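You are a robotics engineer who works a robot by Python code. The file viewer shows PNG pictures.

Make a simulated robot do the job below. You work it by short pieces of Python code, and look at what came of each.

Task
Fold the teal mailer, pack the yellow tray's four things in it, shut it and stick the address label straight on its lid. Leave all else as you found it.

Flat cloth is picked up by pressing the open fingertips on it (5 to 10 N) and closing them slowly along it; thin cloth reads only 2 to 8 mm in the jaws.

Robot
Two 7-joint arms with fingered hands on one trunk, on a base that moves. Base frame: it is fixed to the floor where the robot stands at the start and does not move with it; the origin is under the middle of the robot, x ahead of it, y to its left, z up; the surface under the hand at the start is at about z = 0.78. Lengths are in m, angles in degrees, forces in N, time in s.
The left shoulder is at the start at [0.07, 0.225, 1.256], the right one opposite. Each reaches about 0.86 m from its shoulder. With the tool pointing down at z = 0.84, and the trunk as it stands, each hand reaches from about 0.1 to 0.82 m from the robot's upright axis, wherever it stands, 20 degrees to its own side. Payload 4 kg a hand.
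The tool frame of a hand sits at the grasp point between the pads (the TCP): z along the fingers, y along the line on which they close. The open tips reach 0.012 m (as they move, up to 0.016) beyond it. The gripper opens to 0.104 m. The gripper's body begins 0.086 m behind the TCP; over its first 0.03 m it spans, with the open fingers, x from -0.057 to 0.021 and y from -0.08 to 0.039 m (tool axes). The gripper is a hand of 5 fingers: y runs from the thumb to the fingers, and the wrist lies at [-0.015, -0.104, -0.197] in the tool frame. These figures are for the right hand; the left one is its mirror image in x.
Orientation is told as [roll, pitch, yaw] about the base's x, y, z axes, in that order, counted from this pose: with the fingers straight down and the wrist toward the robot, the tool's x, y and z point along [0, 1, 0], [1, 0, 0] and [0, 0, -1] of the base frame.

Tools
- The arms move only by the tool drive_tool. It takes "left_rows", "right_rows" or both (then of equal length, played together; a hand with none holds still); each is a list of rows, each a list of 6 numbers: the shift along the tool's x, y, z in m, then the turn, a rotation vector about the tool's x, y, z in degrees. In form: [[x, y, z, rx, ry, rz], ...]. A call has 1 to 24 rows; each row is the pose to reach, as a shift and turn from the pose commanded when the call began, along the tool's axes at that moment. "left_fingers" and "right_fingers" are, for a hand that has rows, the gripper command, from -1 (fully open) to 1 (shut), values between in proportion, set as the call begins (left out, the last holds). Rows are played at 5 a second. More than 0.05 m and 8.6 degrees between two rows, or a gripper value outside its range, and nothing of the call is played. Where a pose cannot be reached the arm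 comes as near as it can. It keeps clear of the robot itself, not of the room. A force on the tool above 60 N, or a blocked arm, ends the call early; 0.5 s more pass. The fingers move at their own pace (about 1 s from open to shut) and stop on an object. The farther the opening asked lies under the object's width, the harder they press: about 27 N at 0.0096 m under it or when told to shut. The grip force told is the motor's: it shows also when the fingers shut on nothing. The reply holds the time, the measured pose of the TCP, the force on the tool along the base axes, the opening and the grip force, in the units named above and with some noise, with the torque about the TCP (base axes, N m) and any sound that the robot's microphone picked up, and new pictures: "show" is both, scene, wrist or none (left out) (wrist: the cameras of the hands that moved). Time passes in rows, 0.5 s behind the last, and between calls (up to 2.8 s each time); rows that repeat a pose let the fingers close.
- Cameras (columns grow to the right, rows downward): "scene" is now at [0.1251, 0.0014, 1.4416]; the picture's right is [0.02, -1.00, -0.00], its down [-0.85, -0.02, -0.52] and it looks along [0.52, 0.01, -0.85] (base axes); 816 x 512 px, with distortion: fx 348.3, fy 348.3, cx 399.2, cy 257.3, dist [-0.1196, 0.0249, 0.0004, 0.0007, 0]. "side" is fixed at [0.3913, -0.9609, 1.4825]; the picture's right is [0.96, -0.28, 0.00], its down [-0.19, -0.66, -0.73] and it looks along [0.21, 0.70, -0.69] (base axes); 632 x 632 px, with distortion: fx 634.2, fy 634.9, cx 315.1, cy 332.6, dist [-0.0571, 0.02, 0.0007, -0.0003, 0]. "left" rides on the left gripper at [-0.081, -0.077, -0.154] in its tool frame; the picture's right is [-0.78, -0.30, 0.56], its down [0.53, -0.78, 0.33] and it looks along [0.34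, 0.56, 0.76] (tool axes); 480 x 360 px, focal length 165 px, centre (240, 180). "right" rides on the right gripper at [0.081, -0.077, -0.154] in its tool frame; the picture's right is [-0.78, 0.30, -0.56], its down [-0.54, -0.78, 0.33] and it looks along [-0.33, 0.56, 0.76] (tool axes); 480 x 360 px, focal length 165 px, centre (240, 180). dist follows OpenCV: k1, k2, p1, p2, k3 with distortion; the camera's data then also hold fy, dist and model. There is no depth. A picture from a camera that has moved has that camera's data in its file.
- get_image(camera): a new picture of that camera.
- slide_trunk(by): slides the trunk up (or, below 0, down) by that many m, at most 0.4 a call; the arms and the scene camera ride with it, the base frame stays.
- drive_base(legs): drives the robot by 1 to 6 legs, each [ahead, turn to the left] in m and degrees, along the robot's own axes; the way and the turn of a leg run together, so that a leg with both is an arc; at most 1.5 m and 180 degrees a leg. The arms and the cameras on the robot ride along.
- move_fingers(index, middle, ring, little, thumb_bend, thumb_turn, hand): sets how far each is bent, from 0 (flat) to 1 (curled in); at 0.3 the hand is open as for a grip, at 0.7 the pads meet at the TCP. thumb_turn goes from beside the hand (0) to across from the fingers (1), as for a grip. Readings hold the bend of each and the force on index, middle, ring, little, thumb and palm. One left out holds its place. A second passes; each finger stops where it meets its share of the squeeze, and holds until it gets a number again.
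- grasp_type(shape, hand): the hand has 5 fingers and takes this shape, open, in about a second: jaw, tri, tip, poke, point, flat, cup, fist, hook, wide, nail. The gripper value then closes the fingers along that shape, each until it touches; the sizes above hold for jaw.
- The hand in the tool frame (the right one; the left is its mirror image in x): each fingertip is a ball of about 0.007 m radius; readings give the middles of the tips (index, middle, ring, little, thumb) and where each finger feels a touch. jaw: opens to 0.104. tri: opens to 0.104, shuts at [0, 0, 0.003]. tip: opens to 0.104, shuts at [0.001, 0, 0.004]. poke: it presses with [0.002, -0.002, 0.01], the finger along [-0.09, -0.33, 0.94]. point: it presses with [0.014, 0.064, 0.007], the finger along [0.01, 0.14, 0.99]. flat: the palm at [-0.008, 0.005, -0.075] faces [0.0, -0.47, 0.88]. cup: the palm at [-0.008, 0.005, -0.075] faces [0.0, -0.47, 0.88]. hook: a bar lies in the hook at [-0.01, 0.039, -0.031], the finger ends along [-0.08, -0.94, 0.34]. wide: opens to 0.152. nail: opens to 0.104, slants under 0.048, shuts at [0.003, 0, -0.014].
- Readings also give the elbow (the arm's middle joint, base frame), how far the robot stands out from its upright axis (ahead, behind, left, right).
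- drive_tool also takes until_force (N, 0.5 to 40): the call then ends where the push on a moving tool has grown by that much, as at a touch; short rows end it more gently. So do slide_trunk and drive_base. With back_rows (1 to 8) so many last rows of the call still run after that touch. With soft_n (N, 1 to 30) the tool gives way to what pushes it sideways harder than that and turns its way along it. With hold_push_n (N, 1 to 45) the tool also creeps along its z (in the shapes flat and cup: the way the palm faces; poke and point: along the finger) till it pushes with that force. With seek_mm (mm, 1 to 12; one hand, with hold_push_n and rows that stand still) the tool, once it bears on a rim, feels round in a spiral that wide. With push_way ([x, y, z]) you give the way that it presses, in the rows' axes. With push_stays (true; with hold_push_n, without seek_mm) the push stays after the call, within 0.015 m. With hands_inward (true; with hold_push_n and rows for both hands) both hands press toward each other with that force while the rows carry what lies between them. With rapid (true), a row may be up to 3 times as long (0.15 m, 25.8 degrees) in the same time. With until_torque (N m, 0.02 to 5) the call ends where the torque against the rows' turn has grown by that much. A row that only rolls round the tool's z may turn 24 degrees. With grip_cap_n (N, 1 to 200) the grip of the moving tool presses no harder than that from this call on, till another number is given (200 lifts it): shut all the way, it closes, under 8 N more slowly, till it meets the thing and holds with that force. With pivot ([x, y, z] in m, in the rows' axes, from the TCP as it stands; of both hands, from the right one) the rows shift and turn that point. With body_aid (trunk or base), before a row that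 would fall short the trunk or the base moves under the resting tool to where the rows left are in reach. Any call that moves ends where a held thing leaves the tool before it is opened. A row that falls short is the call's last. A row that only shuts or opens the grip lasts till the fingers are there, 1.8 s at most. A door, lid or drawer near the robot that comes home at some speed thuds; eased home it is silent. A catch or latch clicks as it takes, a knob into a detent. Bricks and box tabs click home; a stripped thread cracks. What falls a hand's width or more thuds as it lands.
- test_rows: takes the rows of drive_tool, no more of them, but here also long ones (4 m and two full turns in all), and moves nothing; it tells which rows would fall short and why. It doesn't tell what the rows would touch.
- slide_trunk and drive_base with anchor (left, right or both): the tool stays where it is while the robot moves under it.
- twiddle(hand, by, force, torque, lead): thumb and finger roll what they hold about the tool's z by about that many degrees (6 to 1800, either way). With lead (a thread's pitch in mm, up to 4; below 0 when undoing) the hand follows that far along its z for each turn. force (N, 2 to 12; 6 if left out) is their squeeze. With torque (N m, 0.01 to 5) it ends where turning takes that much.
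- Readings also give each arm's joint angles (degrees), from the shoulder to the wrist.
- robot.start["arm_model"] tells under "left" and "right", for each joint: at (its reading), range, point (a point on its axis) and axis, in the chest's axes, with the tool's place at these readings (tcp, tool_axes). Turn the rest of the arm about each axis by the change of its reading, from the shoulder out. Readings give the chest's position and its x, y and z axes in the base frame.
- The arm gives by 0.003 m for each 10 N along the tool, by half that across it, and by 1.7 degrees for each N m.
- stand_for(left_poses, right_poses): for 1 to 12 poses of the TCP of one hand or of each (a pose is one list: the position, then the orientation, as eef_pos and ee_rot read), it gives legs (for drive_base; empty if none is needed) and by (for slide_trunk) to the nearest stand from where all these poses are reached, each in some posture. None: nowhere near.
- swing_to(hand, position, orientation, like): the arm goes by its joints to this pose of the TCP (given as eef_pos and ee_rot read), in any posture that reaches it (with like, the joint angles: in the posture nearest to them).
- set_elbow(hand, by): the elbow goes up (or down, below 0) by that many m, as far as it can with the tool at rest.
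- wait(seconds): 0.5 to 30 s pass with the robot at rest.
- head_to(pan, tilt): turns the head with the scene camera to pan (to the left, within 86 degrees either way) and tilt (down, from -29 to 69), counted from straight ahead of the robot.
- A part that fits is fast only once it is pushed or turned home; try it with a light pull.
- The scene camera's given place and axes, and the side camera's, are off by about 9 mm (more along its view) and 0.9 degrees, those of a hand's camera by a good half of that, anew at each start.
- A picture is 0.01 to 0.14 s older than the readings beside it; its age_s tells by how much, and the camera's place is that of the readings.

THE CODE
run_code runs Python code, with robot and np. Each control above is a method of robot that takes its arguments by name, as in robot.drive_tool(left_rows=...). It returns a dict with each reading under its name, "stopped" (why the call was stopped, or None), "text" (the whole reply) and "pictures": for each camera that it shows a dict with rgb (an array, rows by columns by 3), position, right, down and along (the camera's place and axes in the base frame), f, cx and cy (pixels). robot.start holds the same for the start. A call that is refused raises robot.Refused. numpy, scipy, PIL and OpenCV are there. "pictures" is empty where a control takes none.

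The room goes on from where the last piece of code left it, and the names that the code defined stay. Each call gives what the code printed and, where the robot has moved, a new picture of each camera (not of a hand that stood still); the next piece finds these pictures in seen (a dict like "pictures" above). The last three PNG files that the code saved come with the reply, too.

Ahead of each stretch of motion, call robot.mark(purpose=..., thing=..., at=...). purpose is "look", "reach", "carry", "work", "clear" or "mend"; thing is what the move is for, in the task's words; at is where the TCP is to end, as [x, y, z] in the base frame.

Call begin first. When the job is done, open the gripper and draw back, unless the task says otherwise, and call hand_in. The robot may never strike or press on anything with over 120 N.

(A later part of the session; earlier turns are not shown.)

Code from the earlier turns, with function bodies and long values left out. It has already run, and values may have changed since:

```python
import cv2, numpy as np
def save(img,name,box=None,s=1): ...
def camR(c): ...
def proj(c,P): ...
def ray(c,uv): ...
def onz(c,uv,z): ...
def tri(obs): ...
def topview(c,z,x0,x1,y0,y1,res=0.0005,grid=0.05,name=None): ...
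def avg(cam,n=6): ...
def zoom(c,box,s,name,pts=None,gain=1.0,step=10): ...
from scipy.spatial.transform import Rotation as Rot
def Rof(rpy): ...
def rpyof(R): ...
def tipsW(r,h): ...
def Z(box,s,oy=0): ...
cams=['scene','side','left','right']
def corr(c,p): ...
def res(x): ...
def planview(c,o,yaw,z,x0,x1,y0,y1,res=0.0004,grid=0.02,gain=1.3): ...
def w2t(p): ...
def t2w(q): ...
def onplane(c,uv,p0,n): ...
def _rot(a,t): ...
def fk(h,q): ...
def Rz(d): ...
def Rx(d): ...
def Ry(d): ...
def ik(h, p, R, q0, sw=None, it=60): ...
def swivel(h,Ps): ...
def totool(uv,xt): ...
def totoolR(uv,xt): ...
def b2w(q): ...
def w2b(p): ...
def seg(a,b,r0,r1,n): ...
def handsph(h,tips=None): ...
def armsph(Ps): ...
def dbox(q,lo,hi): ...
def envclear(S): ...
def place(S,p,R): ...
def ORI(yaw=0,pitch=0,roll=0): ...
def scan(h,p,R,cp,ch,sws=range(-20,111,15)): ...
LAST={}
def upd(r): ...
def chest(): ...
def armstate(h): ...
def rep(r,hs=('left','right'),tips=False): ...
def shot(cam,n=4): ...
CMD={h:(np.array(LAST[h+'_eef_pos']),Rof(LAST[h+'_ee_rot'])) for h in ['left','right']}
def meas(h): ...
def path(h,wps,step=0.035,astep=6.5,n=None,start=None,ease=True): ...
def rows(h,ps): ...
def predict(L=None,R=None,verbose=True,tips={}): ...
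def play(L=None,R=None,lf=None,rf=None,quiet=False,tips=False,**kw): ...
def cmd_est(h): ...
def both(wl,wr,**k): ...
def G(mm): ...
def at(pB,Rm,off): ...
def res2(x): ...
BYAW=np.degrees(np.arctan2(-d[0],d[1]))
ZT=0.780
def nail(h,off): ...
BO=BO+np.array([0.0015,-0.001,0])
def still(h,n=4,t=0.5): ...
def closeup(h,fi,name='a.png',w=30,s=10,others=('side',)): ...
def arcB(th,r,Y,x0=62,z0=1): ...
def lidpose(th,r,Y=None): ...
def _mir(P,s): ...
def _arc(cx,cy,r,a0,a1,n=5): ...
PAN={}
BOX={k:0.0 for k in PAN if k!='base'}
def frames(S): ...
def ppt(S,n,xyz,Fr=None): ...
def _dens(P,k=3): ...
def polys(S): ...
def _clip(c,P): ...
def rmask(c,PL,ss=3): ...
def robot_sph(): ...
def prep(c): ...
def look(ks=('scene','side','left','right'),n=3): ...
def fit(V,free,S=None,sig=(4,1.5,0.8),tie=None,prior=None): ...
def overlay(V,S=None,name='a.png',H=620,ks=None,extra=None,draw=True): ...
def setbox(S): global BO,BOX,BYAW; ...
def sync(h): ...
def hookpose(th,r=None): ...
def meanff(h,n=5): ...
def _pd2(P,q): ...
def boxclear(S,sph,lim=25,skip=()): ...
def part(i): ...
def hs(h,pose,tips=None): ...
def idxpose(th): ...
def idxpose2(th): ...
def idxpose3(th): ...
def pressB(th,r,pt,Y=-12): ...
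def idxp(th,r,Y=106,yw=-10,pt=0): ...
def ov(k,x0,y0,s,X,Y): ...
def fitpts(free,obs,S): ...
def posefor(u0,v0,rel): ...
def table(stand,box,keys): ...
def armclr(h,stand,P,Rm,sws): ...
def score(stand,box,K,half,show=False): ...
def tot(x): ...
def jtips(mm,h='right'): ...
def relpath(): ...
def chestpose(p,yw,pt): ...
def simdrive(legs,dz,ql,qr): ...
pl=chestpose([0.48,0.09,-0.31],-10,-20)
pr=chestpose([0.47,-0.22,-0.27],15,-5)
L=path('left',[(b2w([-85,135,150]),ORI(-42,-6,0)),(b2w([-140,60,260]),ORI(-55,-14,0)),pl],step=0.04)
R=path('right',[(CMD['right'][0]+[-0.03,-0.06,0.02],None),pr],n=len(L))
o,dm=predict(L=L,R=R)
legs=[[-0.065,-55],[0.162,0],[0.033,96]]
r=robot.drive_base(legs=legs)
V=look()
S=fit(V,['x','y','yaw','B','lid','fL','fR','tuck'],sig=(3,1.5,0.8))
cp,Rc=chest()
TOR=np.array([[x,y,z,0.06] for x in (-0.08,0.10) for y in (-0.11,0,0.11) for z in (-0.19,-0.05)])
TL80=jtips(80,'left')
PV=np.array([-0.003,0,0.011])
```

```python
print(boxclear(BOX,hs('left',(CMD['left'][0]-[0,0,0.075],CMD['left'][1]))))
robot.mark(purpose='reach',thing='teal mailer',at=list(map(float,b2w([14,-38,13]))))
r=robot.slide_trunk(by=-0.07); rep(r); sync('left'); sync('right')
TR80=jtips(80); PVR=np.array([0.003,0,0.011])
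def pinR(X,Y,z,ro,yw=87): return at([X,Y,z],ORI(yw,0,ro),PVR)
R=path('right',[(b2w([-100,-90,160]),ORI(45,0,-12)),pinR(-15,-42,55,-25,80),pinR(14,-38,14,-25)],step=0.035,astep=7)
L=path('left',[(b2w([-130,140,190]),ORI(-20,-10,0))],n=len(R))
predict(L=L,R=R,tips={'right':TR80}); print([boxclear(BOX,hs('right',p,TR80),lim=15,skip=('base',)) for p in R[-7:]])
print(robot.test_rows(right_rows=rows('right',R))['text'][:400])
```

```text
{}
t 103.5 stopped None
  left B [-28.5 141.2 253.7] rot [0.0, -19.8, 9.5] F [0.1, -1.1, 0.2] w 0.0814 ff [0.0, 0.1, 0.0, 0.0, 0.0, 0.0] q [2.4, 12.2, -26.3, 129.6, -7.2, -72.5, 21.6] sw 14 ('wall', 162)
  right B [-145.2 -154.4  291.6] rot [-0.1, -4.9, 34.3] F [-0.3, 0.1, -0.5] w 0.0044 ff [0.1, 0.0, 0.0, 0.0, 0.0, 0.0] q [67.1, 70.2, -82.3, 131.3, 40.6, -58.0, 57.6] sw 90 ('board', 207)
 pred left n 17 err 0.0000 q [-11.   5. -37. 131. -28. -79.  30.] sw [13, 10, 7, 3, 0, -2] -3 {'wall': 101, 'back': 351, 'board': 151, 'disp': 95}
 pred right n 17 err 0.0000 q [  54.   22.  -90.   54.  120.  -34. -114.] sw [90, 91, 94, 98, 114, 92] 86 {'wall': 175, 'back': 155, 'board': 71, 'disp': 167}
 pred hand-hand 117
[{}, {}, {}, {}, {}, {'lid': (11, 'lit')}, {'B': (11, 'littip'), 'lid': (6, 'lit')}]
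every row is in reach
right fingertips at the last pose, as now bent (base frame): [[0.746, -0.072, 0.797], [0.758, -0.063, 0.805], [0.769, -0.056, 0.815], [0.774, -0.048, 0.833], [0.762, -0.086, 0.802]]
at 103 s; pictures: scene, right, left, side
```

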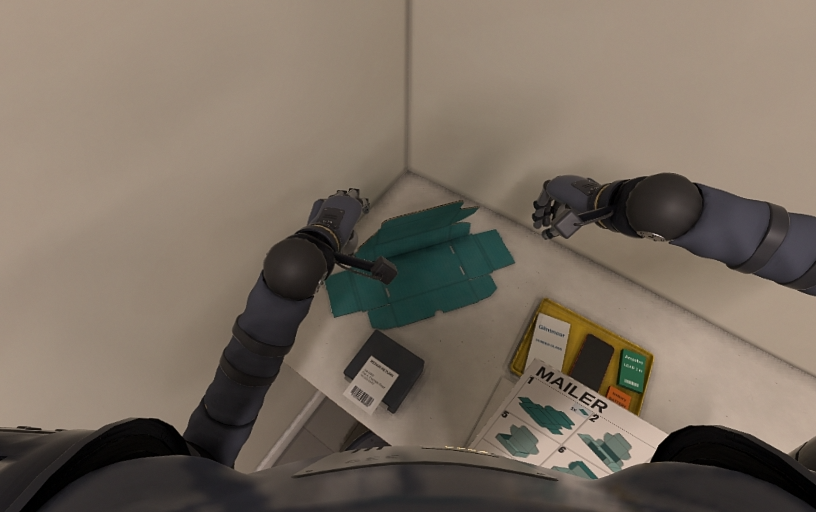

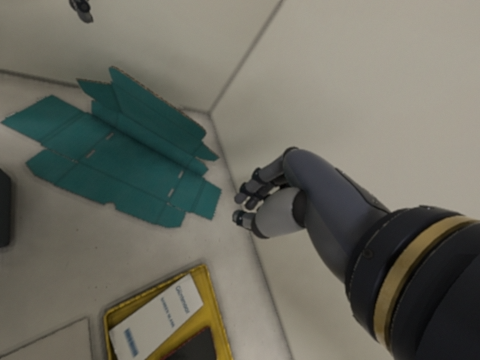

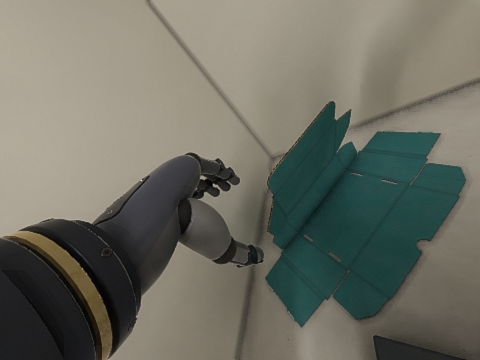

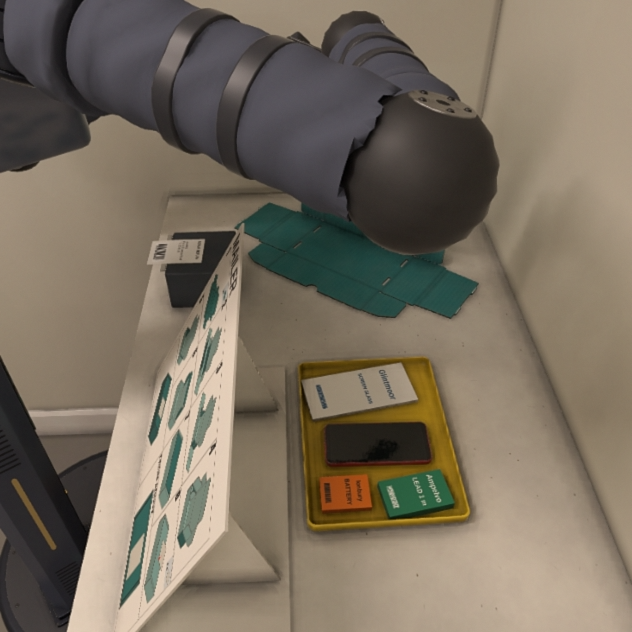

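```python
r=robot.grasp_type(shape='nail',hand='left'); upd(r)
R=path('right',[(b2w([-100,-85,175]),ORI(50,0,-12)),pinR(-25,-42,70,-25,85)],step=0.035,astep=7)
L=path('left',[(b2w([-130,140,190]),ORI(-20,-10,0))],n=len(R))
o,dm=predict(L=L,R=R,tips={'right':TR80})
r=play(L=L,R=R,lf=G(40),rf=G(80)); sync('left'); sync('right')
assert not r['stopped'] and armstate('right')[1]['board']>30
r=play(R=path('right',[pinR(10,-38,25,-25),pinR(14,-38,11,-25)],step=0.02),quiet=True)
robot.mark(purpose='work',thing='teal mailer',at=list(map(float,b2w([14,-38,13]))))
r=play(R=path('right',[pinR(14,-38,-4,-25)],step=0.004,ease=False),until_force=4,quiet=True)
r=play(R=[CMD['right']]*4,hold_push_n=12,push_way=list(map(float,CMD['right'][1].T@[0,0,-1])),tips=True); print(r.get('right_touch'))
V=look(); S=fit(V,['x','y','yaw','B','lid'],sig=(3,1.5,0.8)); setbox(S)
```

```text
pred left n 16 err 0.0000 q [-11.   5. -37. 131. -28. -79.  30.] sw [13, 10, 7, 2, 0, -3] -3 {'wall': 112, 'back': 347, 'board': 151, 'disp': 94}
 pred right n 16 err 0.0000 q [ 61.  34. -99.  78. 110. -26. -93.] sw [90, 91, 93, 97, 104, 95] 95 {'wall': 208, 'back': 167, 'board': 77, 'disp': 162}
 pred hand-hand 117
t 108.0 stopped None
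  left B [-130.4  139.8  188. ] rot [-0.3, -10.3, 18.4] F [0.0, 0.9, -0.4] w 0.0414 ff [0.1, 0.1, 0.0, 0.1, 0.0, 0.0] q [-5.0, 13.1, -43.5, 130.9, -26.0, -82.9, 41.0] sw 8 ('wall', 187)
  right B [-27.6 -41.3  79.3] rot [-25.0, -0.2, 123.8] F [-0.1, -0.4, 0.6] w 0.0807 ff [0.1, 0.1, 0.0, 0.1, 0.1, 0.1] q [60.0, 33.9, -97.4, 77.3, 109.1, -26.8, -93.5] sw 94 ('board', 152)
t 111.8 stopped None right_touch: [[0.0077, 0.0519, 0.0107], -, -, -, -]
  right B [ 10.9 -38.4  14.5] rot [-25.2, -0.8, 125.2] F [-0.3, -3.1, 10.1] w 0.0822 ff [10.7, 0.0, 0.0, 0.0, 0.0, 0.0] q [50.1, 20.3, -84.4, 50.5, 116.9, -36.4, -116.2] sw 82 ('board', 97)
    tips B [[9.6, 9.6, 8.9], [25.1, 7.8, 15.8], [38.9, 8.1, 26.8], [46.2, 7.4, 46.6], [9.3, -86.6, 10.8]]
[[0.0077, 0.0519, 0.0107], None, None, None, None]
fit {'x': 724.0, 'y': -57.4, 'yaw': 38.6, 'B': 85.3, 'lid': 25.6} sd [0.1 0.1 0.  0.1 0.1] rms 0.093
at 112 s; pictures: scene, right, left, side
```

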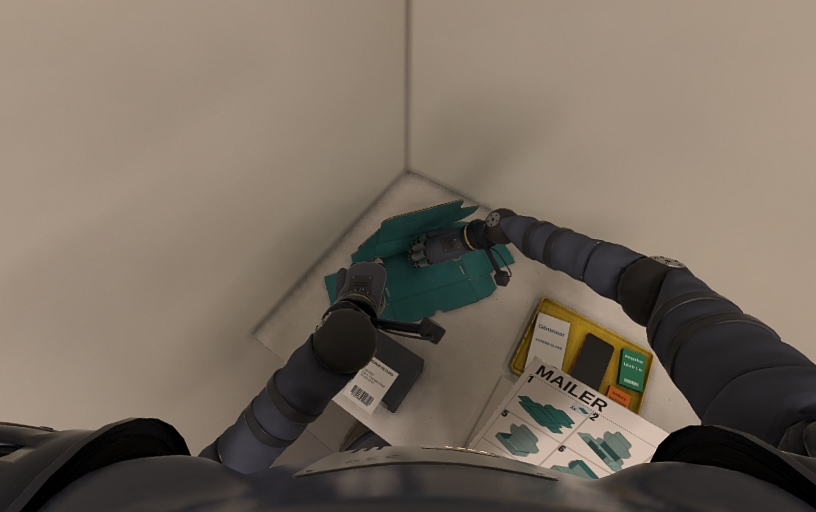

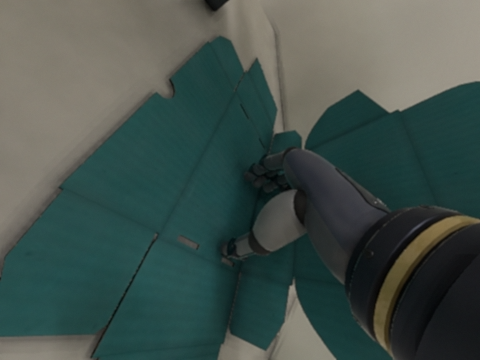

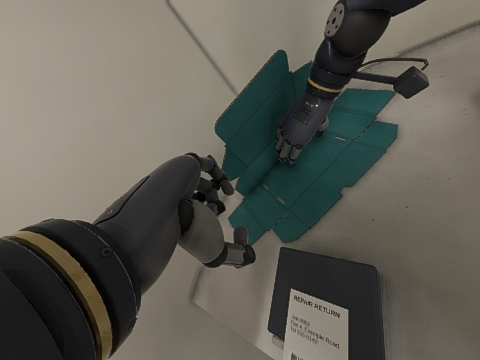

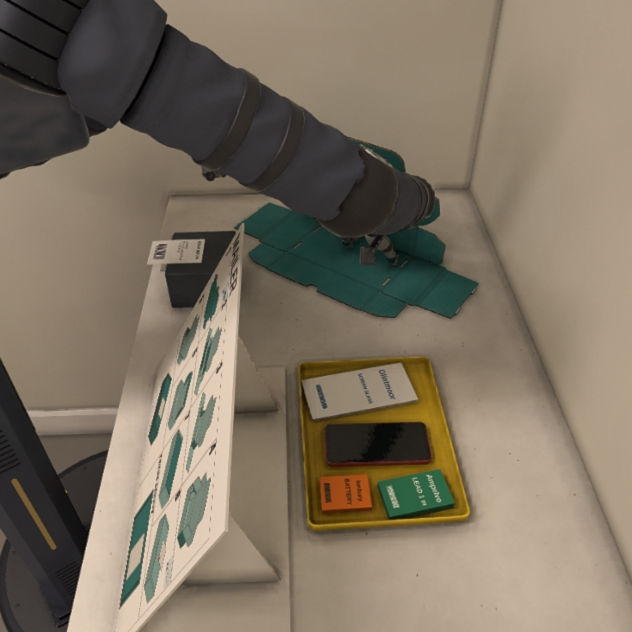

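```python
def down(h): return list(map(float,CMD[h][1].T@[0,0,-1]))
CMD['right']=cmd_est('right'); p,Rm=CMD['right']; P0B=w2b(p+Rm@PVR); print(P0B)
R=[at(P0B+[0,0,-0.5*f],ORI(86.6,-0.8-1.6*min(1,2*f),-25+12*f),PVR) for f in (0.25,0.5,0.75,1,1)]
r=play(R=R,hold_push_n=14,push_way=down('right')); print(r.get('right_touch'))
def dragpath(h,tgt,n):
    p,Rm=CMD[h]; out=[]
    for f in np.arange(1,n+1)/n:
        f=f-0.6*np.sin(2*np.pi*f)/(2*np.pi); o=BO+(tgt[0]-BO)*f; Q=Rz((tgt[1]-BYAW)*f); out.append((o+Q@(p-BO),Q@Rm))
    return out
ff=LAST['right_finger forces']; assert ff[4]>2.5 and ff[0]+ff[1]>2.5
tgt=(t2w([0.385,-0.275,ZT]),23.6); R=dragpath('right',tgt,9); predict(R=R)
robot.mark(purpose='carry',thing='teal mailer',at=list(map(float,R[-1][0])))
r=play(R=R,hold_push_n=14,push_way=down('right'))
r=play(R=[CMD['right']]*4,hold_push_n=26,push_way=down('right'),push_stays=True,tips=True)
V=look(); S=fit(V,['x','y','yaw','B','lid'],S=dict(BOX,x=tgt[0][0]*1000,y=tgt[0][1]*1000,yaw=tgt[1],B=81,lid=21),sig=(5,3,1.5,0.8)); setbox(S); overlay(V,S,ks=['left','right'],H=520)
```

```text
[ 13.01977696 -36.93137062   0.39408621]
t 113.3 stopped None right_touch: [[0.0112, 0.0516, 0.0108], -, -, -, [0.0038, -0.0552, 0.0092]]
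  right B [ 14.8 -37.3  14.7] rot [-12.9, -1.2, 125.2] F [-1.9, -0.7, 14.3] w 0.0784 ff [5.1, 0.1, 0.0, 0.0, 10.5, 0.0] q [54.1, 9.9, -84.1, 30.6, 119.2, -52.3, -114.3] sw 81 ('board', 99)
[[0.0112, 0.0516, 0.0108], None, None, None, [0.0038, -0.0552, 0.0092]]
 pred right n 9 err 0.0000 q [ 51.  26. -88.  54. 116. -36. -96.] sw [80, 81, 82, 83, 84, 85, 86, 87, 87] 87 {'wall': 169, 'back': 124, 'board': 96, 'disp': 188}
 pred hand-hand 166
t 115.8 stopped None right_touch: [-, -, -, -, [0.0051, -0.0538, 0.0107]]
  right B [-21.5 -83.   14.7] rot [-13.2, -1.0, 110.8] F [0.9, 6.8, 16.9] w 0.0809 ff [0.1, 0.0, 0.0, 0.1, 21.4, 0.1] q [51.4, 26.8, -86.6, 55.6, 113.3, -36.4, -94.2] sw 87 ('board', 112)
t 117.1 stopped None right_touch: [[0.0093, 0.0502, 0.0111], -, -, -, [0.0046, -0.0549, 0.0094]]
  right B [-21.1 -81.   15.1] rot [-13.2, -0.8, 110.5] F [-3.4, 4.2, 27.4] w 0.0784 ff [6.8, 0.0, 0.0, 0.0, 27.6, 0.0] q [51.3, 26.3, -86.4, 54.9, 113.2, -36.4, -94.0] sw 87 ('board', 112)
    tips B [[-10.6, -35.1, 10.4], [4.5, -40.0, 13.9], [19.8, -43.9, 21.8], [30.5, -47.6, 39.7], [-35.8, -127.2, 12.1]]
fit {'x': 729.2, 'y': -104.4, 'yaw': 23.7, 'B': 81.0, 'lid': 26.0} sd [0.1 0.1 0.  0.1 0.1] rms 0.082
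at 117 s; pictures: scene, right, side, a.png
```

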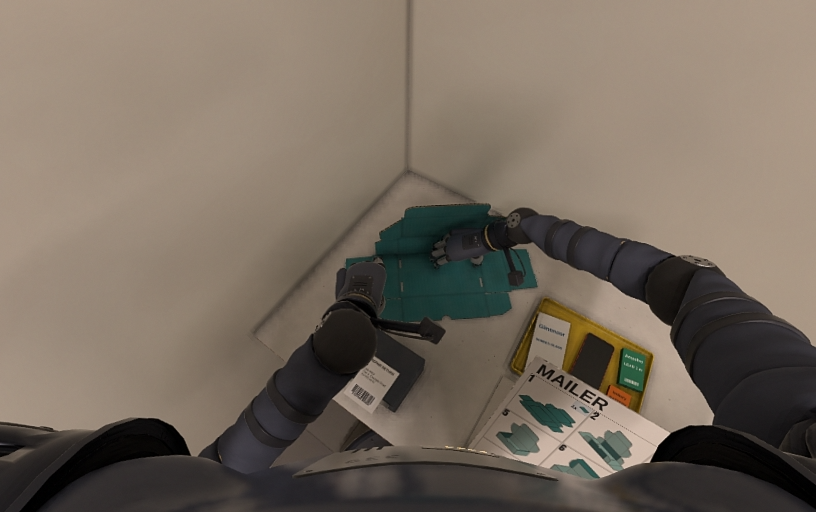

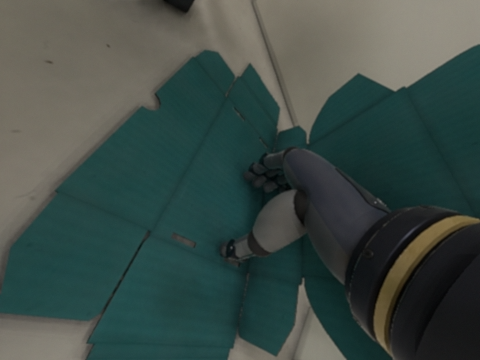

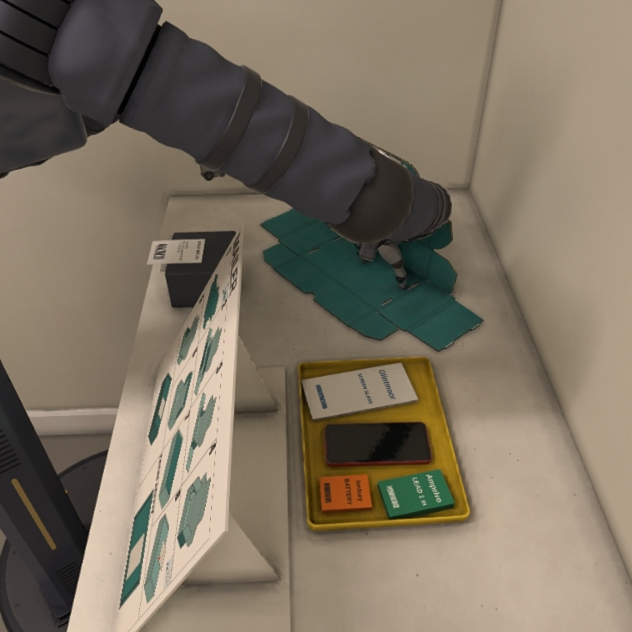

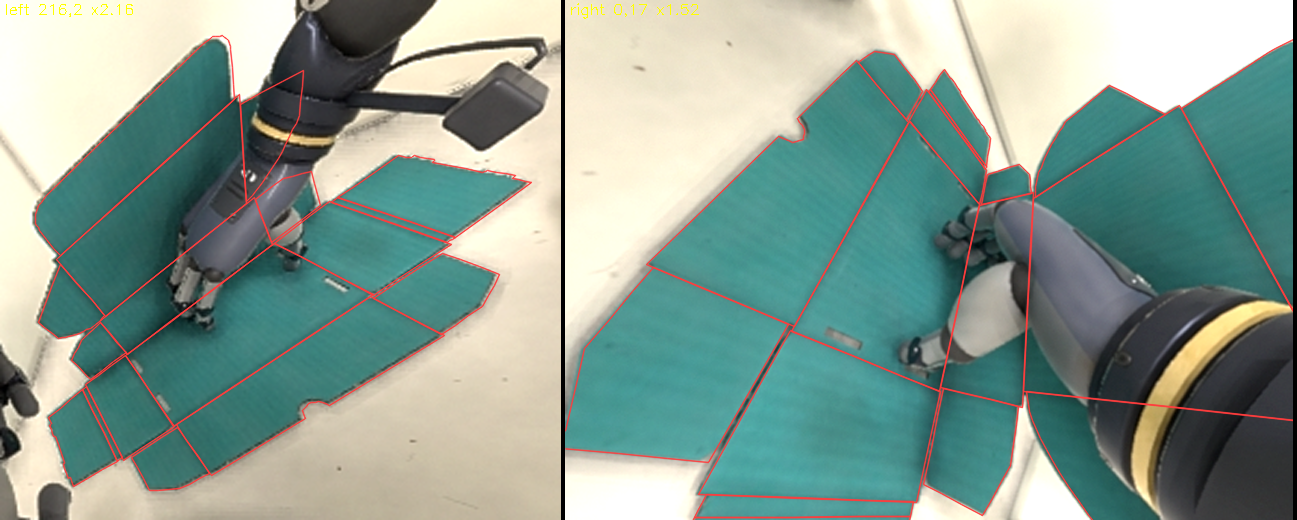

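```python
p,Rm=CMD['right']; Q=Rm@Rot.from_rotvec([np.radians(-0.9),0,0]).as_matrix(); print((Q@[0,1,0])[2],(Rm@[0,1,0])[2])
if (Q@[0,1,0])[2]>(Rm@[0,1,0])[2]: Q=Rm@Rot.from_rotvec([np.radians(0.9),0,0]).as_matrix()
r=play(R=[(p-[0,0,0.0003],Q)]*3,hold_push_n=27,push_way=down('right'),push_stays=True)
NT=np.array([-0.0016,-0.0238,-0.0065]); RT=ORI(-3,-5,0); sync('left')
L=path('left',[at([-140,60,70],ORI(-8,-6,0),NT),at([-131,36,10],RT,NT)],step=0.03)
o,dm=predict(L=L); print([boxclear(BOX,hs('left',p),lim=15) for p in L[-3:]])
robot.mark(purpose='reach',thing='teal mailer',at=list(map(float,L[-1][0])))
r=play(L=L,tips=True); sync('left'); print(nail('left',NT))
```

```text
0.029251279981793336 0.013962180339145286
t 118.2 stopped None right_touch: [[0.0102, 0.0525, 0.0108], -, -, -, [0.0041, -0.0547, 0.0098]]
  right B [ 14.8 -41.1  14.2] rot [-13.3, -0.7, 110.0] F [-0.4, 0.7, 27.0] w 0.0793 ff [15.7, 0.0, 0.0, 0.0, 17.4, 0.0] q [51.4, 26.5, -86.8, 55.4, 112.7, -35.8, -93.1] sw 87 ('board', 111)
 pred left n 9 err 0.0000 q [  4.  -4. -47.  80. -35. -60.  59.] sw [7, 6, 5, 4, 4, 4, 2, 1, 0] 0 {'wall': 192, 'back': 301, 'board': 77, 'disp': 44}
 pred hand-hand 36
[{}, {}, {'F': (11, 'thtip')}]
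t 121.2 stopped None right_touch: [[0.0101, 0.0524, 0.0112], -, -, -, [0.0042, -0.0547, 0.0097]]
  left B [-103.2   36.3    5.1] rot [0.0, -5.0, 20.8] F [-0.2, -0.3, 0.2] w 0.0414 ff [0.1, 0.0, 0.0, 0.1, 0.0, 0.1] q [7.9, -1.2, -52.0, 79.8, -31.4, -62.9, 63.4] sw 8 ('disp', 77)
    tips B [[-77.4, 33.2, 21.3], [-110.5, 46.1, 50.8], [-113.6, 61.1, 59.4], [-114.8, 73.2, 66.7], [-132.0, 36.1, 17.9]]
[-127.5   35.9    9.5]
at 121 s; pictures: scene, left, side
```

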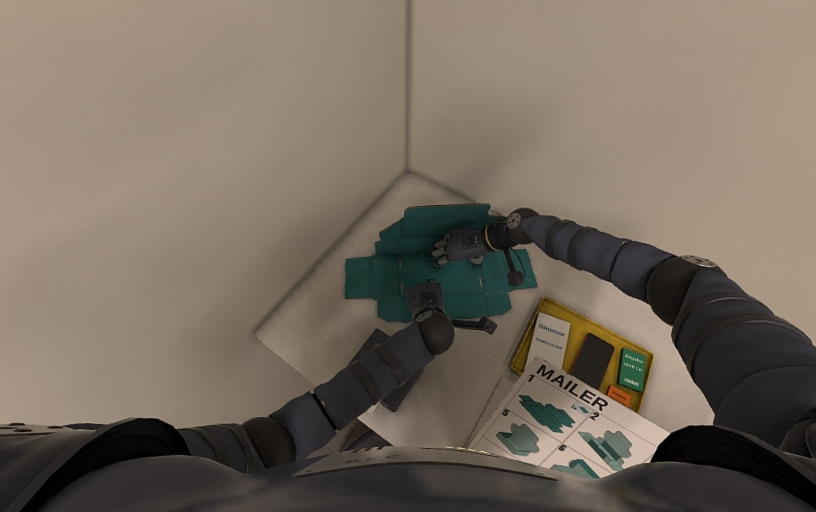

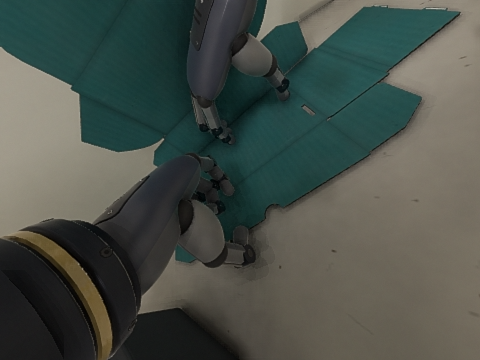

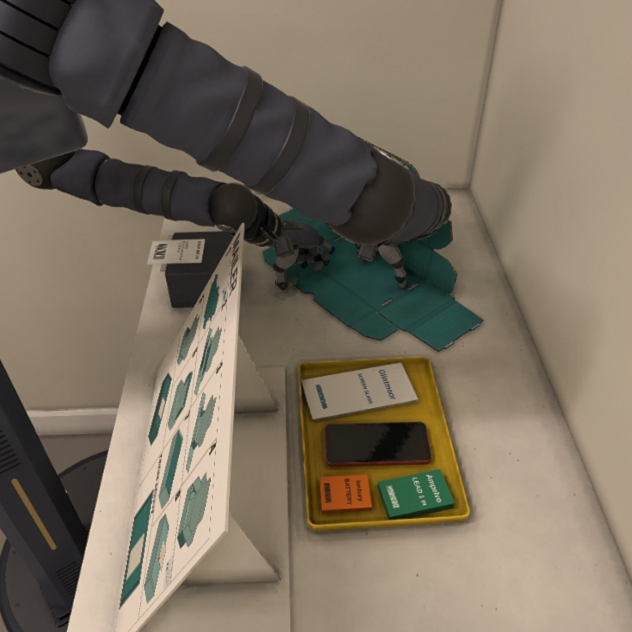

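```python
def settle(*hh):
    upd(robot.wait(seconds=0.5))
    for h in hh: sync(h)
settle('left'); print(nail('left',NT))
robot.mark(purpose='work',thing='teal mailer',at=list(map(float,at([-124,36,0],RT,NT)[0])))
r=play(L=path('left',[at([-130,36,5],RT,NT),at([-130,36,-5],RT,NT)],step=0.003,ease=False),until_force=2.5,tips=True); print(nail('left',NT),r.get('left_touch'))
p,Rm=CMD['left']; dirw=Rz(BYAW)@np.array([1.,0,0])
r=play(L=path('left',[(p+dirw*0.014+[0,0,-0.0005],Rm)],step=0.002,ease=False),until_force=7,tips=True); print(nail('left',NT),r.get('left_touch'),r['left_fingertips'][4])
closeup('left',4,others=('side','right'))
```

```text
[-127.5   35.7    9.7]
t 123.5 stopped stopped in row 6 (left hand): the force on the tool changed by as much as was asked; the commanded pose now lies on the row's line, as far along as the tool got left_touch: [-, -, -, -, [0.0023, -0.0307, -0.0065]] right_touch: [[0.0096, 0.0515, 0.0111], -, -, -, [0.0041, -0.0538, 0.0099]]
  left B [-104.9   36.5   -5.4] rot [0.0, -5.0, 20.7] F [-0.2, 1.0, 1.5] w 0.0403 ff [0.0, 0.1, 0.0, 0.0, 1.2, 0.0] q [7.6, -1.4, -52.0, 78.0, -32.2, -61.4, 64.5] sw 7 ('disp', 67)
    tips B [[-79.2, 33.3, 10.8], [-112.2, 46.4, 40.3], [-115.3, 61.4, 48.9], [-116.5, 73.4, 56.2], [-134.2, 36.0, 7.2]]
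[-129.3   36.2   -1. ] [None, None, None, None, [0.0023, -0.0307, -0.0065]]
t 125.3 stopped stopped in row 6 (left hand): the force on the tool changed by as much as was asked; the commanded pose now lies on the row's line, as far along as the tool got left_touch: [-, -, -, -, [0.0017, -0.0257, -0.0071]] right_touch: [[0.009, 0.0522, 0.0118], -, -, -, [0.0036, -0.0542, 0.0104]]
  left B [-101.    35.4   -4.8] rot [-0.1, -5.0, 20.7] F [-4.2, 0.0, 0.7] w 0.0406 ff [0.1, 0.0, 0.0, 0.0, 4.4, 0.0] q [9.9, -0.4, -54.5, 77.3, -30.2, -62.2, 66.5] sw 11 ('disp', 66)
    tips B [[-75.3, 32.3, 11.4], [-108.3, 45.4, 40.9], [-111.4, 60.4, 49.4], [-112.6, 72.5, 56.7], [-131.4, 36.1, 7.7]]
[-125.4   35.1   -0.4] [None, None, None, None, [0.0017, -0.0257, -0.0071]] [-0.0009, -0.0292, -0.0151]
at 125 s; pictures: scene, left, side, a.png
```

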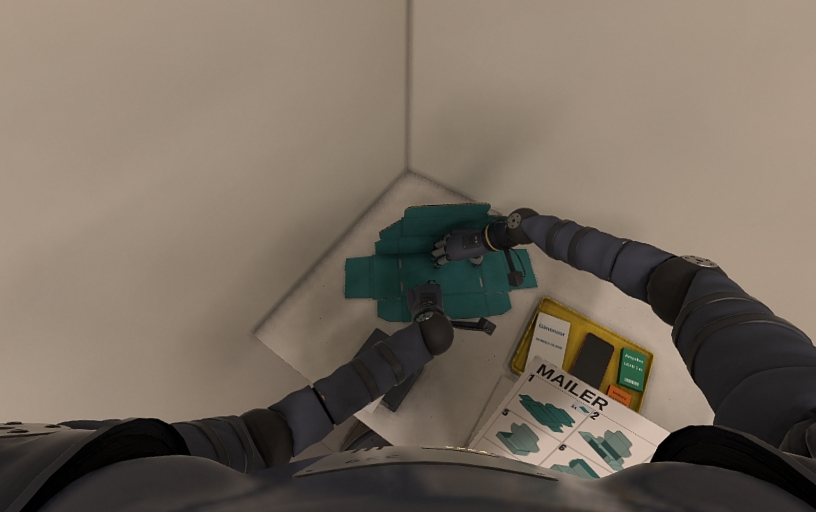

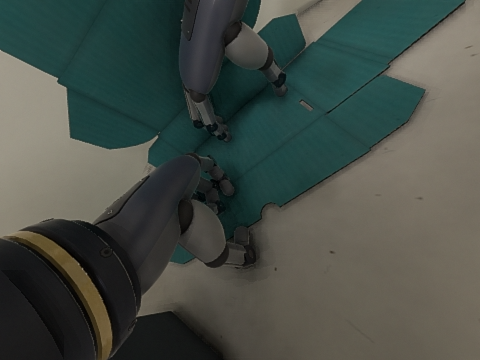

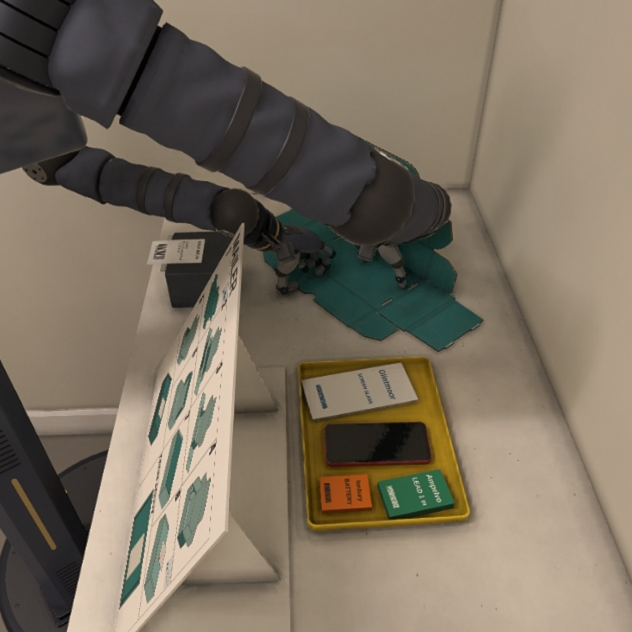

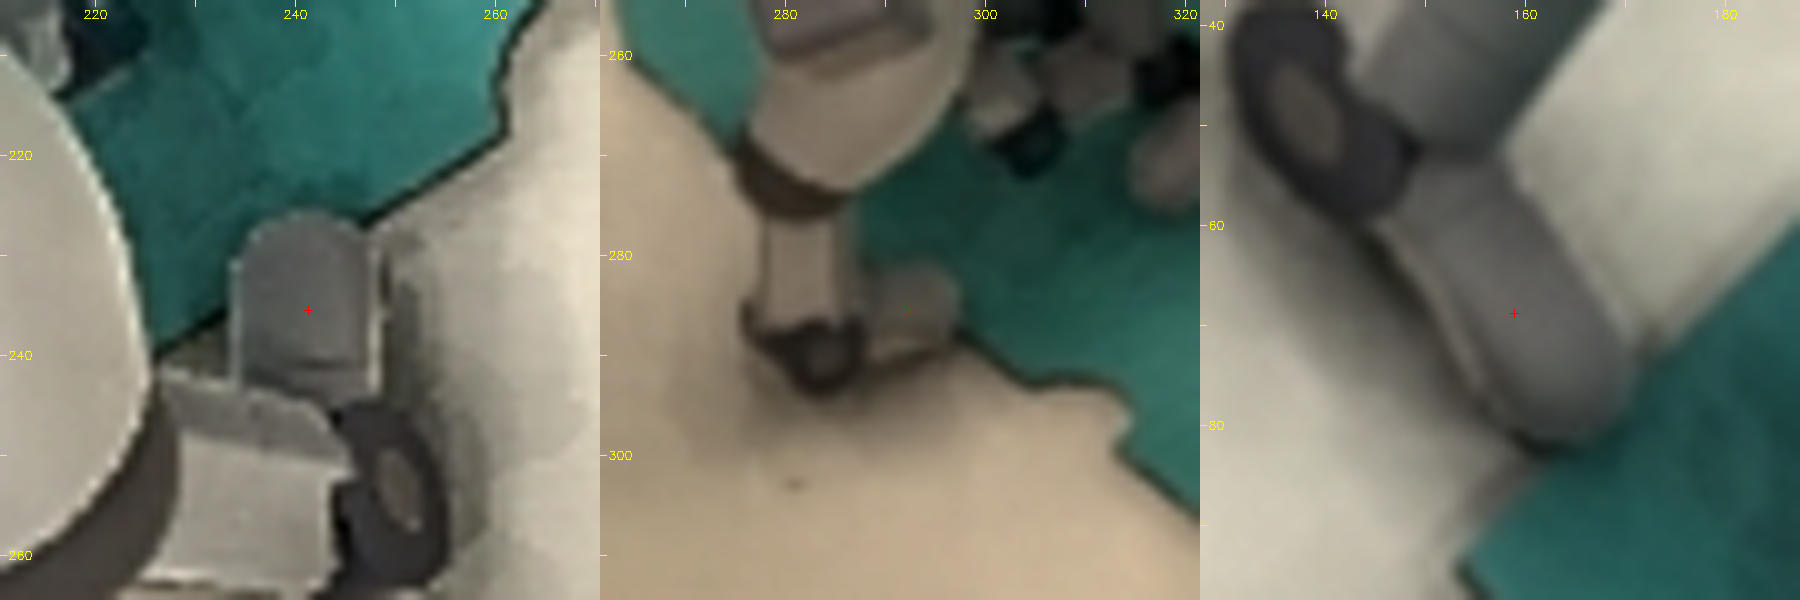

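```python
p,Rm=CMD['left']; N0=w2b(p+Rm@NT); print(N0); rF=-61.5-N0[0]-1.4
def arcF(th,r,Y,z0=1.5,off=0): t=np.radians(th); return np.array([-61.5-r*np.cos(t)-off*np.sin(t),Y,z0+r*np.sin(t)-off*np.cos(t)])
L=[at(arcF(t,rF-0.5*min(1,t/15),N0[1],z0=N0[2]+0.8*t/60),ORI(-3,-5+6*t/60,0),NT) for t in [0,2,5,10,17,25,33,41,49,55,59,60]]
predict(L=L); print(boxclear(dict(BOX,F=60),hs('left',L[-1]),lim=12))
r=play(L=L,tips=True); print(nail('left',NT),r.get('left_touch'))
V=look(); S=fit(V,['x','y','yaw','F'],S=dict(BOX,F=55),sig=(5,3,1.5,0.8)); overlay(V,S,ks=['left','right'],H=450)
```

```text
[-124.76837837   34.85833069   -0.65702624]
 pred left n 12 err 0.0000 q [ 16.  -2. -50.  82. -18. -71.  55.] sw [11, 11, 11, 12, 13, 13] 13 {'wall': 196, 'back': 266, 'board': 103, 'disp': 43}
 pred hand-hand 14
{'F': (-1, 'thtip')}
t 128.2 stopped None right_touch: [[0.0101, 0.0512, 0.0115], -, -, -, [0.004, -0.0536, 0.0106]]
  left B [-66.7  37.4  45.8] rot [0.2, 1.1, 20.5] F [0.1, 0.0, -1.0] w 0.0406 ff [0.0, 0.0, 0.1, 0.0, 0.1, 0.0] q [17.2, -0.3, -52.1, 81.7, -16.3, -71.7, 57.0] sw 17 ('disp', 124)
    tips B [[-39.4, 34.1, 59.2], [-69.1, 46.9, 92.1], [-71.2, 61.8, 101.1], [-71.6, 73.8, 108.6], [-94.0, 36.4, 61.3]]
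[-90.5  37.1  52.8] None
fit {'x': 729.7, 'y': -102.6, 'yaw': 23.5, 'F': 31.4} sd [0.1 0.1 0.  0.1] rms 0.220
at 128 s; pictures: scene, left, side, a.png
```

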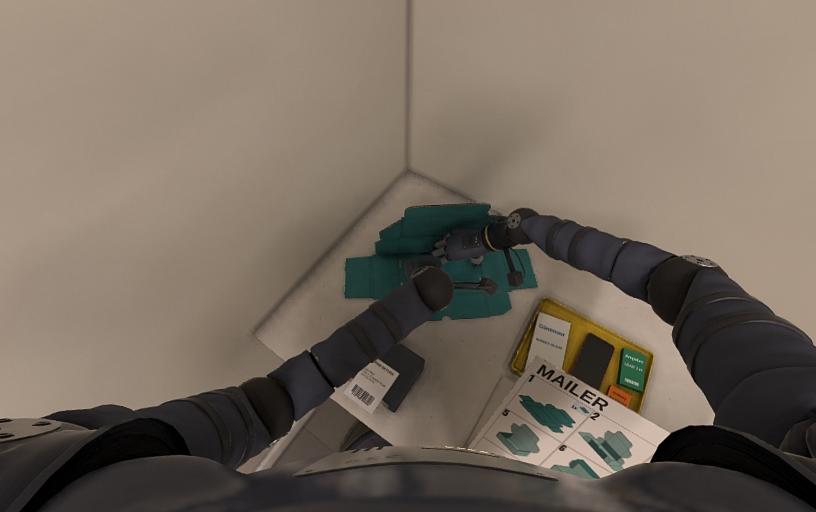

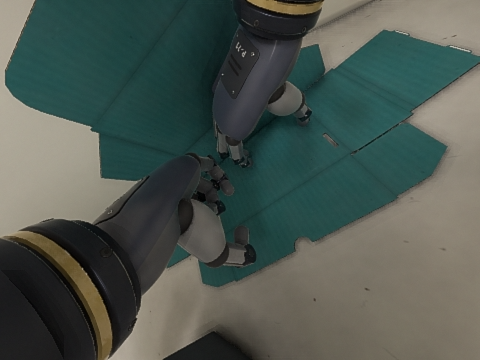

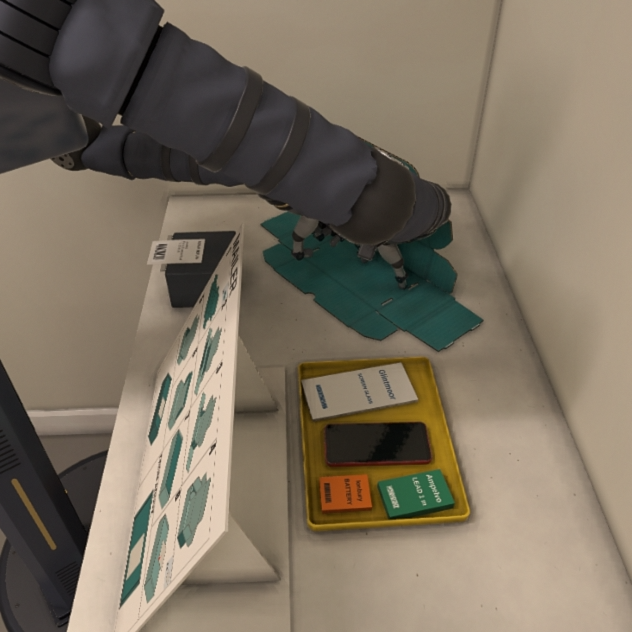

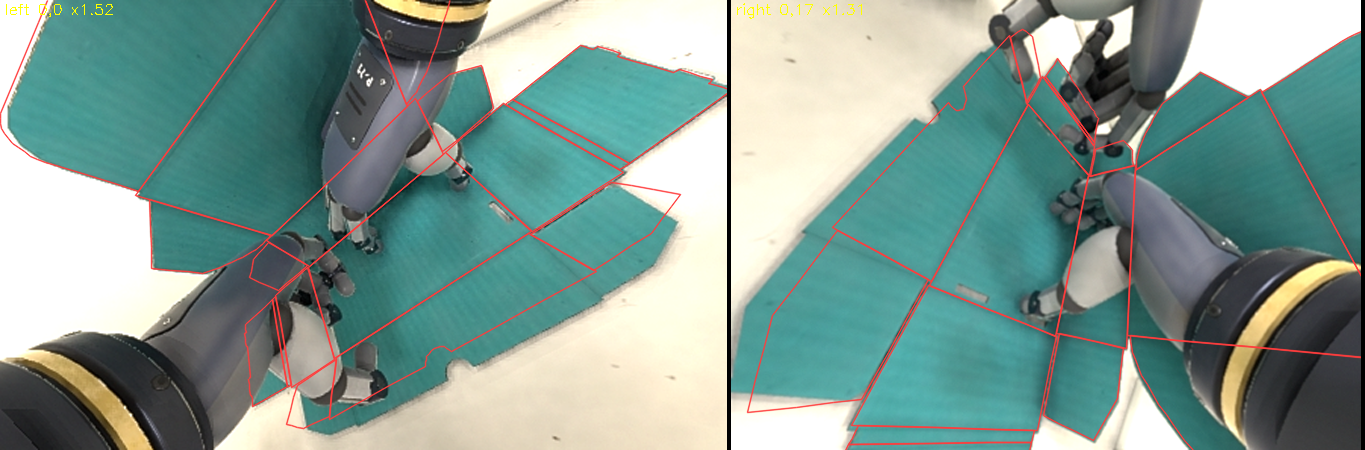

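```python
S=fit(V,['x','y','yaw','F'],S=dict(BOX,F=2),sig=(3,1.5,0.8)); setbox(S)
settle('left'); RT=ORI(-8,-4,0)
robot.mark(purpose='mend',thing='teal mailer',at=list(map(float,at([-124,-22,0],RT,NT)[0])))
L=path('left',[at([-125,0,32],RT,NT),at([-131,-22,10],RT,NT)],step=0.025)
o,dm=predict(L=L); assert o['left']['board']>25 and dm>0.012
r=play(L=L,lf=G(36),quiet=True); settle('left'); print(nail('left',NT),LAST['left_fingertips'][4])
NT=np.array(LAST['left_fingertips'][4])+[0,0.004,0.008]
r=play(L=path('left',[at([-130,-22,5],RT,NT),at([-130,-22,-5],RT,NT)],step=0.003,ease=False),until_force=2.5); print(nail('left',NT),r.get('left_touch'))
p,Rm=CMD['left']
r=play(L=path('left',[(p+dirw*0.02+[0,0,-0.0003],Rm)],step=0.002,ease=False),until_force=18,tips=True); print(nail('left',NT),r.get('left_touch'),r['left_fingertips'][4],LAST['right_contact_force'])
```

```text
fit {'x': 729.6, 'y': -104.1, 'yaw': 23.7, 'F': -0.4} sd [0.1 0.1 0.  0.4] rms 0.100
 pred left n 5 err 0.0000 q [ 15.  -6. -59.  71. -27. -63.  66.] sw [16, 15, 14, 13, 12] 12 {'wall': 191, 'back': 261, 'board': 76, 'disp': 73}
 pred hand-hand 4
Traceback (most recent call last):
  File "code70", line 6, in <module>
    o,dm=predict(L=L); assert o['left']['board']>25 and dm>0.012
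                              ^^^^^^^^^^^^^^^^^^^^^^^^^^^^^^^^^^
AssertionError
at 129 s; pictures: scene, side
```

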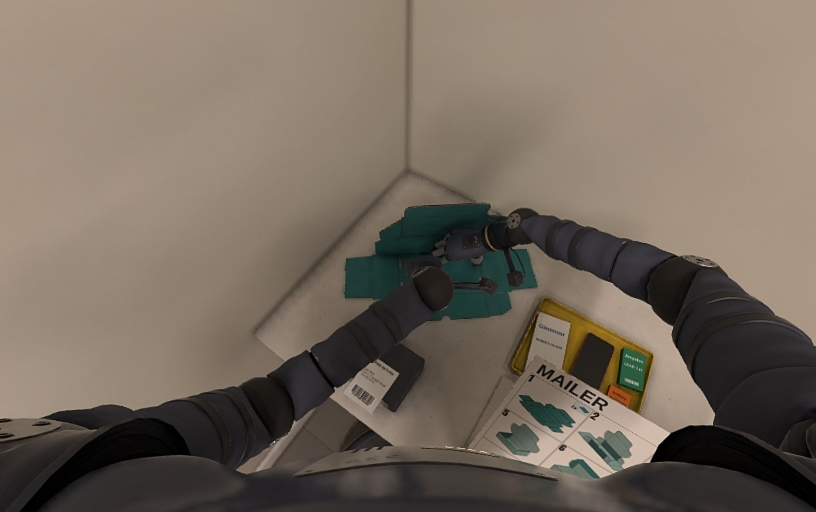

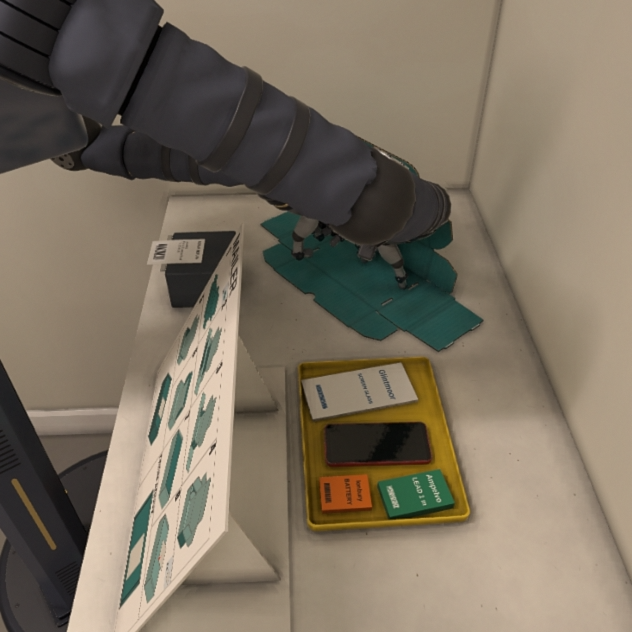

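```python
def hh(pl,pr,tl=None,tr=None):
    a=hs('left',pl,tl); b=hs('right',pr,tr); D=np.linalg.norm(a[:,None,:3]-b[None,:,:3],axis=2)-a[:,None,3]-b[None,:,3]; i,j=np.unravel_index(D.argmin(),D.shape)
    return int(D.min()*1000),part(i),part(j)
for Y in (-22,20):
    for pt in (-4,-12):
        print(Y,pt,[hh(at(arcF(t,58,Y),ORI(-4,-4+(pt+4)*t/45,0),NT),meas('right')) for t in (0,20,35,45)])
```

```text
-22 -4 [(32, 'mid', 'idx'), (19, 'idx', 'palm'), (5, 'idx', 'palm'), (-3, 'idx', 'palm')]
-22 -12 [(32, 'mid', 'idx'), (19, 'idx', 'palm'), (4, 'idx', 'palm'), (-5, 'idx', 'palm')]
20 -4 [(23, 'idx', 'idx'), (13, 'idx', 'idx'), (4, 'idx', 'idx'), (0, 'idx', 'idx')]
20 -12 [(23, 'idx', 'idx'), (14, 'idx', 'idx'), (8, 'idx', 'idx'), (4, 'idx', 'idx')]
at 129 s; pictures: none, as the robot has not moved
```

```python
print(PAN)
V=look()
overlay(V,BOX,name='a.png')
```

```text
{'base': (None, None, None, [(-61.5, -102.5), (61.5, -102.5), (61.5, 102.5), (-61.5, 102.5)]), 'F': ('base', (-61.5, 0), (0, 1, 0), [(-61.5, -100), (-61.5, 100), (-124, 100), (np.float64(-124.0), np.float64(10.0)), (np.float64(-116.92893218813452), np.float64(7.071067811865475)), (np.float64(-114.0), np.float64(0.0)), (np.float64(-116.92893218813452), np.float64(-7.071067811865475)), (np.float64(-124.0), np.float64(-10.0)), (-124, -100)]), 'B': ('base', (61.5, 0), (0, -1, 0), [(61.5, -100), (124.5, -100), (124.5, 100), (61.5, 100)]), 'lid': ('B', (124.5, 0), (0, -1, 0), [(124.5, -91), (244, -91), (244, 91), (124.5, 91)]), 'tuck': ('lid', (244, 0), (0, -1, 0), [(244, -86.5), (np.float64(281.0), np.float64(-86.0)), (np.float64(288.27098521493673), np.float64(-84.55371111771444)), (np.float64(294.4350288425444), np.float64(-80.4350288425444)), (np.float64(298.55371111771444), np.float64(-74.2709852149367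)), (np.float64(300.0), np.float64(-67.0)), (np.float64(300.0), np.float64(67.0)), (np.float64(298.55371111771444), np.float64(74.2709852149367)), (np.float64(294.4350288425444), np.float64(80.4350288425444)), (np.float64(288.27098521493673), np.float64(84.55371111771444)), (np.float64(281.0), np.float64(86.0)), (244, 86.5)]), 'eBL': ('B', (0, 100), (1, 0, 0), [(64.5, 100), (64.5, 157), (106, 157), (119.5, 131), (122, 100)]), 'eFL': ('F', (0, 100), (1, 0, 0), [(-64.5, 100), (-64.5, 157), (-106, 157), (-119.5, 131), (-122, 100)]), 'oL': ('base', (0, 102.5), (1, 0, 0), [(-62, 102.5), (62, 102.5), (62, 166.5), (-62, 166.5)]), 'sL': ('oL', (0, 166.5), (1, 0, 0), [(-59, 166.5), (59, 166.5), (59, 173), (-59, 173)]), 'iL': ('sL', (0, 173), (1, 0, 0), [(-59, 173), (59, 173), (55.5, 233.2), (43, 233.2), (42, 236), (22, 236), (21, 233.2), (-21, 233.2), (-22, 236), (-42, 236), (-43, 233.2), (-55.5, 233.2)]), 'fL': ('lid', (0, 91), (1, 0, 0), [(127, 91), (130, 102), (138, 114), (150, 126), (164, 137), (178, 145), (217.7, 145), (236.5, 91)]), 'eBR': ('B', (0, -100), (-1, 0, 0), [(64.5, -100), (64.5, -157), (106, -157), (119.5, -131), (122, -100)]), 'eFR': ('F', (0, -100), (-1, 0, 0), [(-64.5, -100), (-64.5, -157), (-106, -157), (-119.5, -131), (-122, -100)]), 'oR': ('base', (0, -102.5), (-1, 0, 0), [(-62, -102.5), (62, -102.5), (62, -166.5), (-62, -166.5)]), 'sR': ('oR', (0, -166.5), (-1, 0, 0), [(-59, -166.5), (59, -166.5), (59, -173), (-59, -173)]), 'iR': ('sR', (0, -173), (-1, 0, 0), [(-59, -173), (59, -173), (55.5, -233.2), (43, -233.2), (42, -236), (22, -236), (21, -233.2), (-21, -233.2), (-22, -236), (-42, -236), (-43, -233.2), (-55.5, -233.2)]), 'fR': ('lid', (0, -91), (-1, 0, 0), [(127, -91), (130, -102), (138, -114), (150, -126), (164, -137), (178, -145), (217.7, -145), (236.5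, -91)])}
at 129 s; pictures: a.png
```

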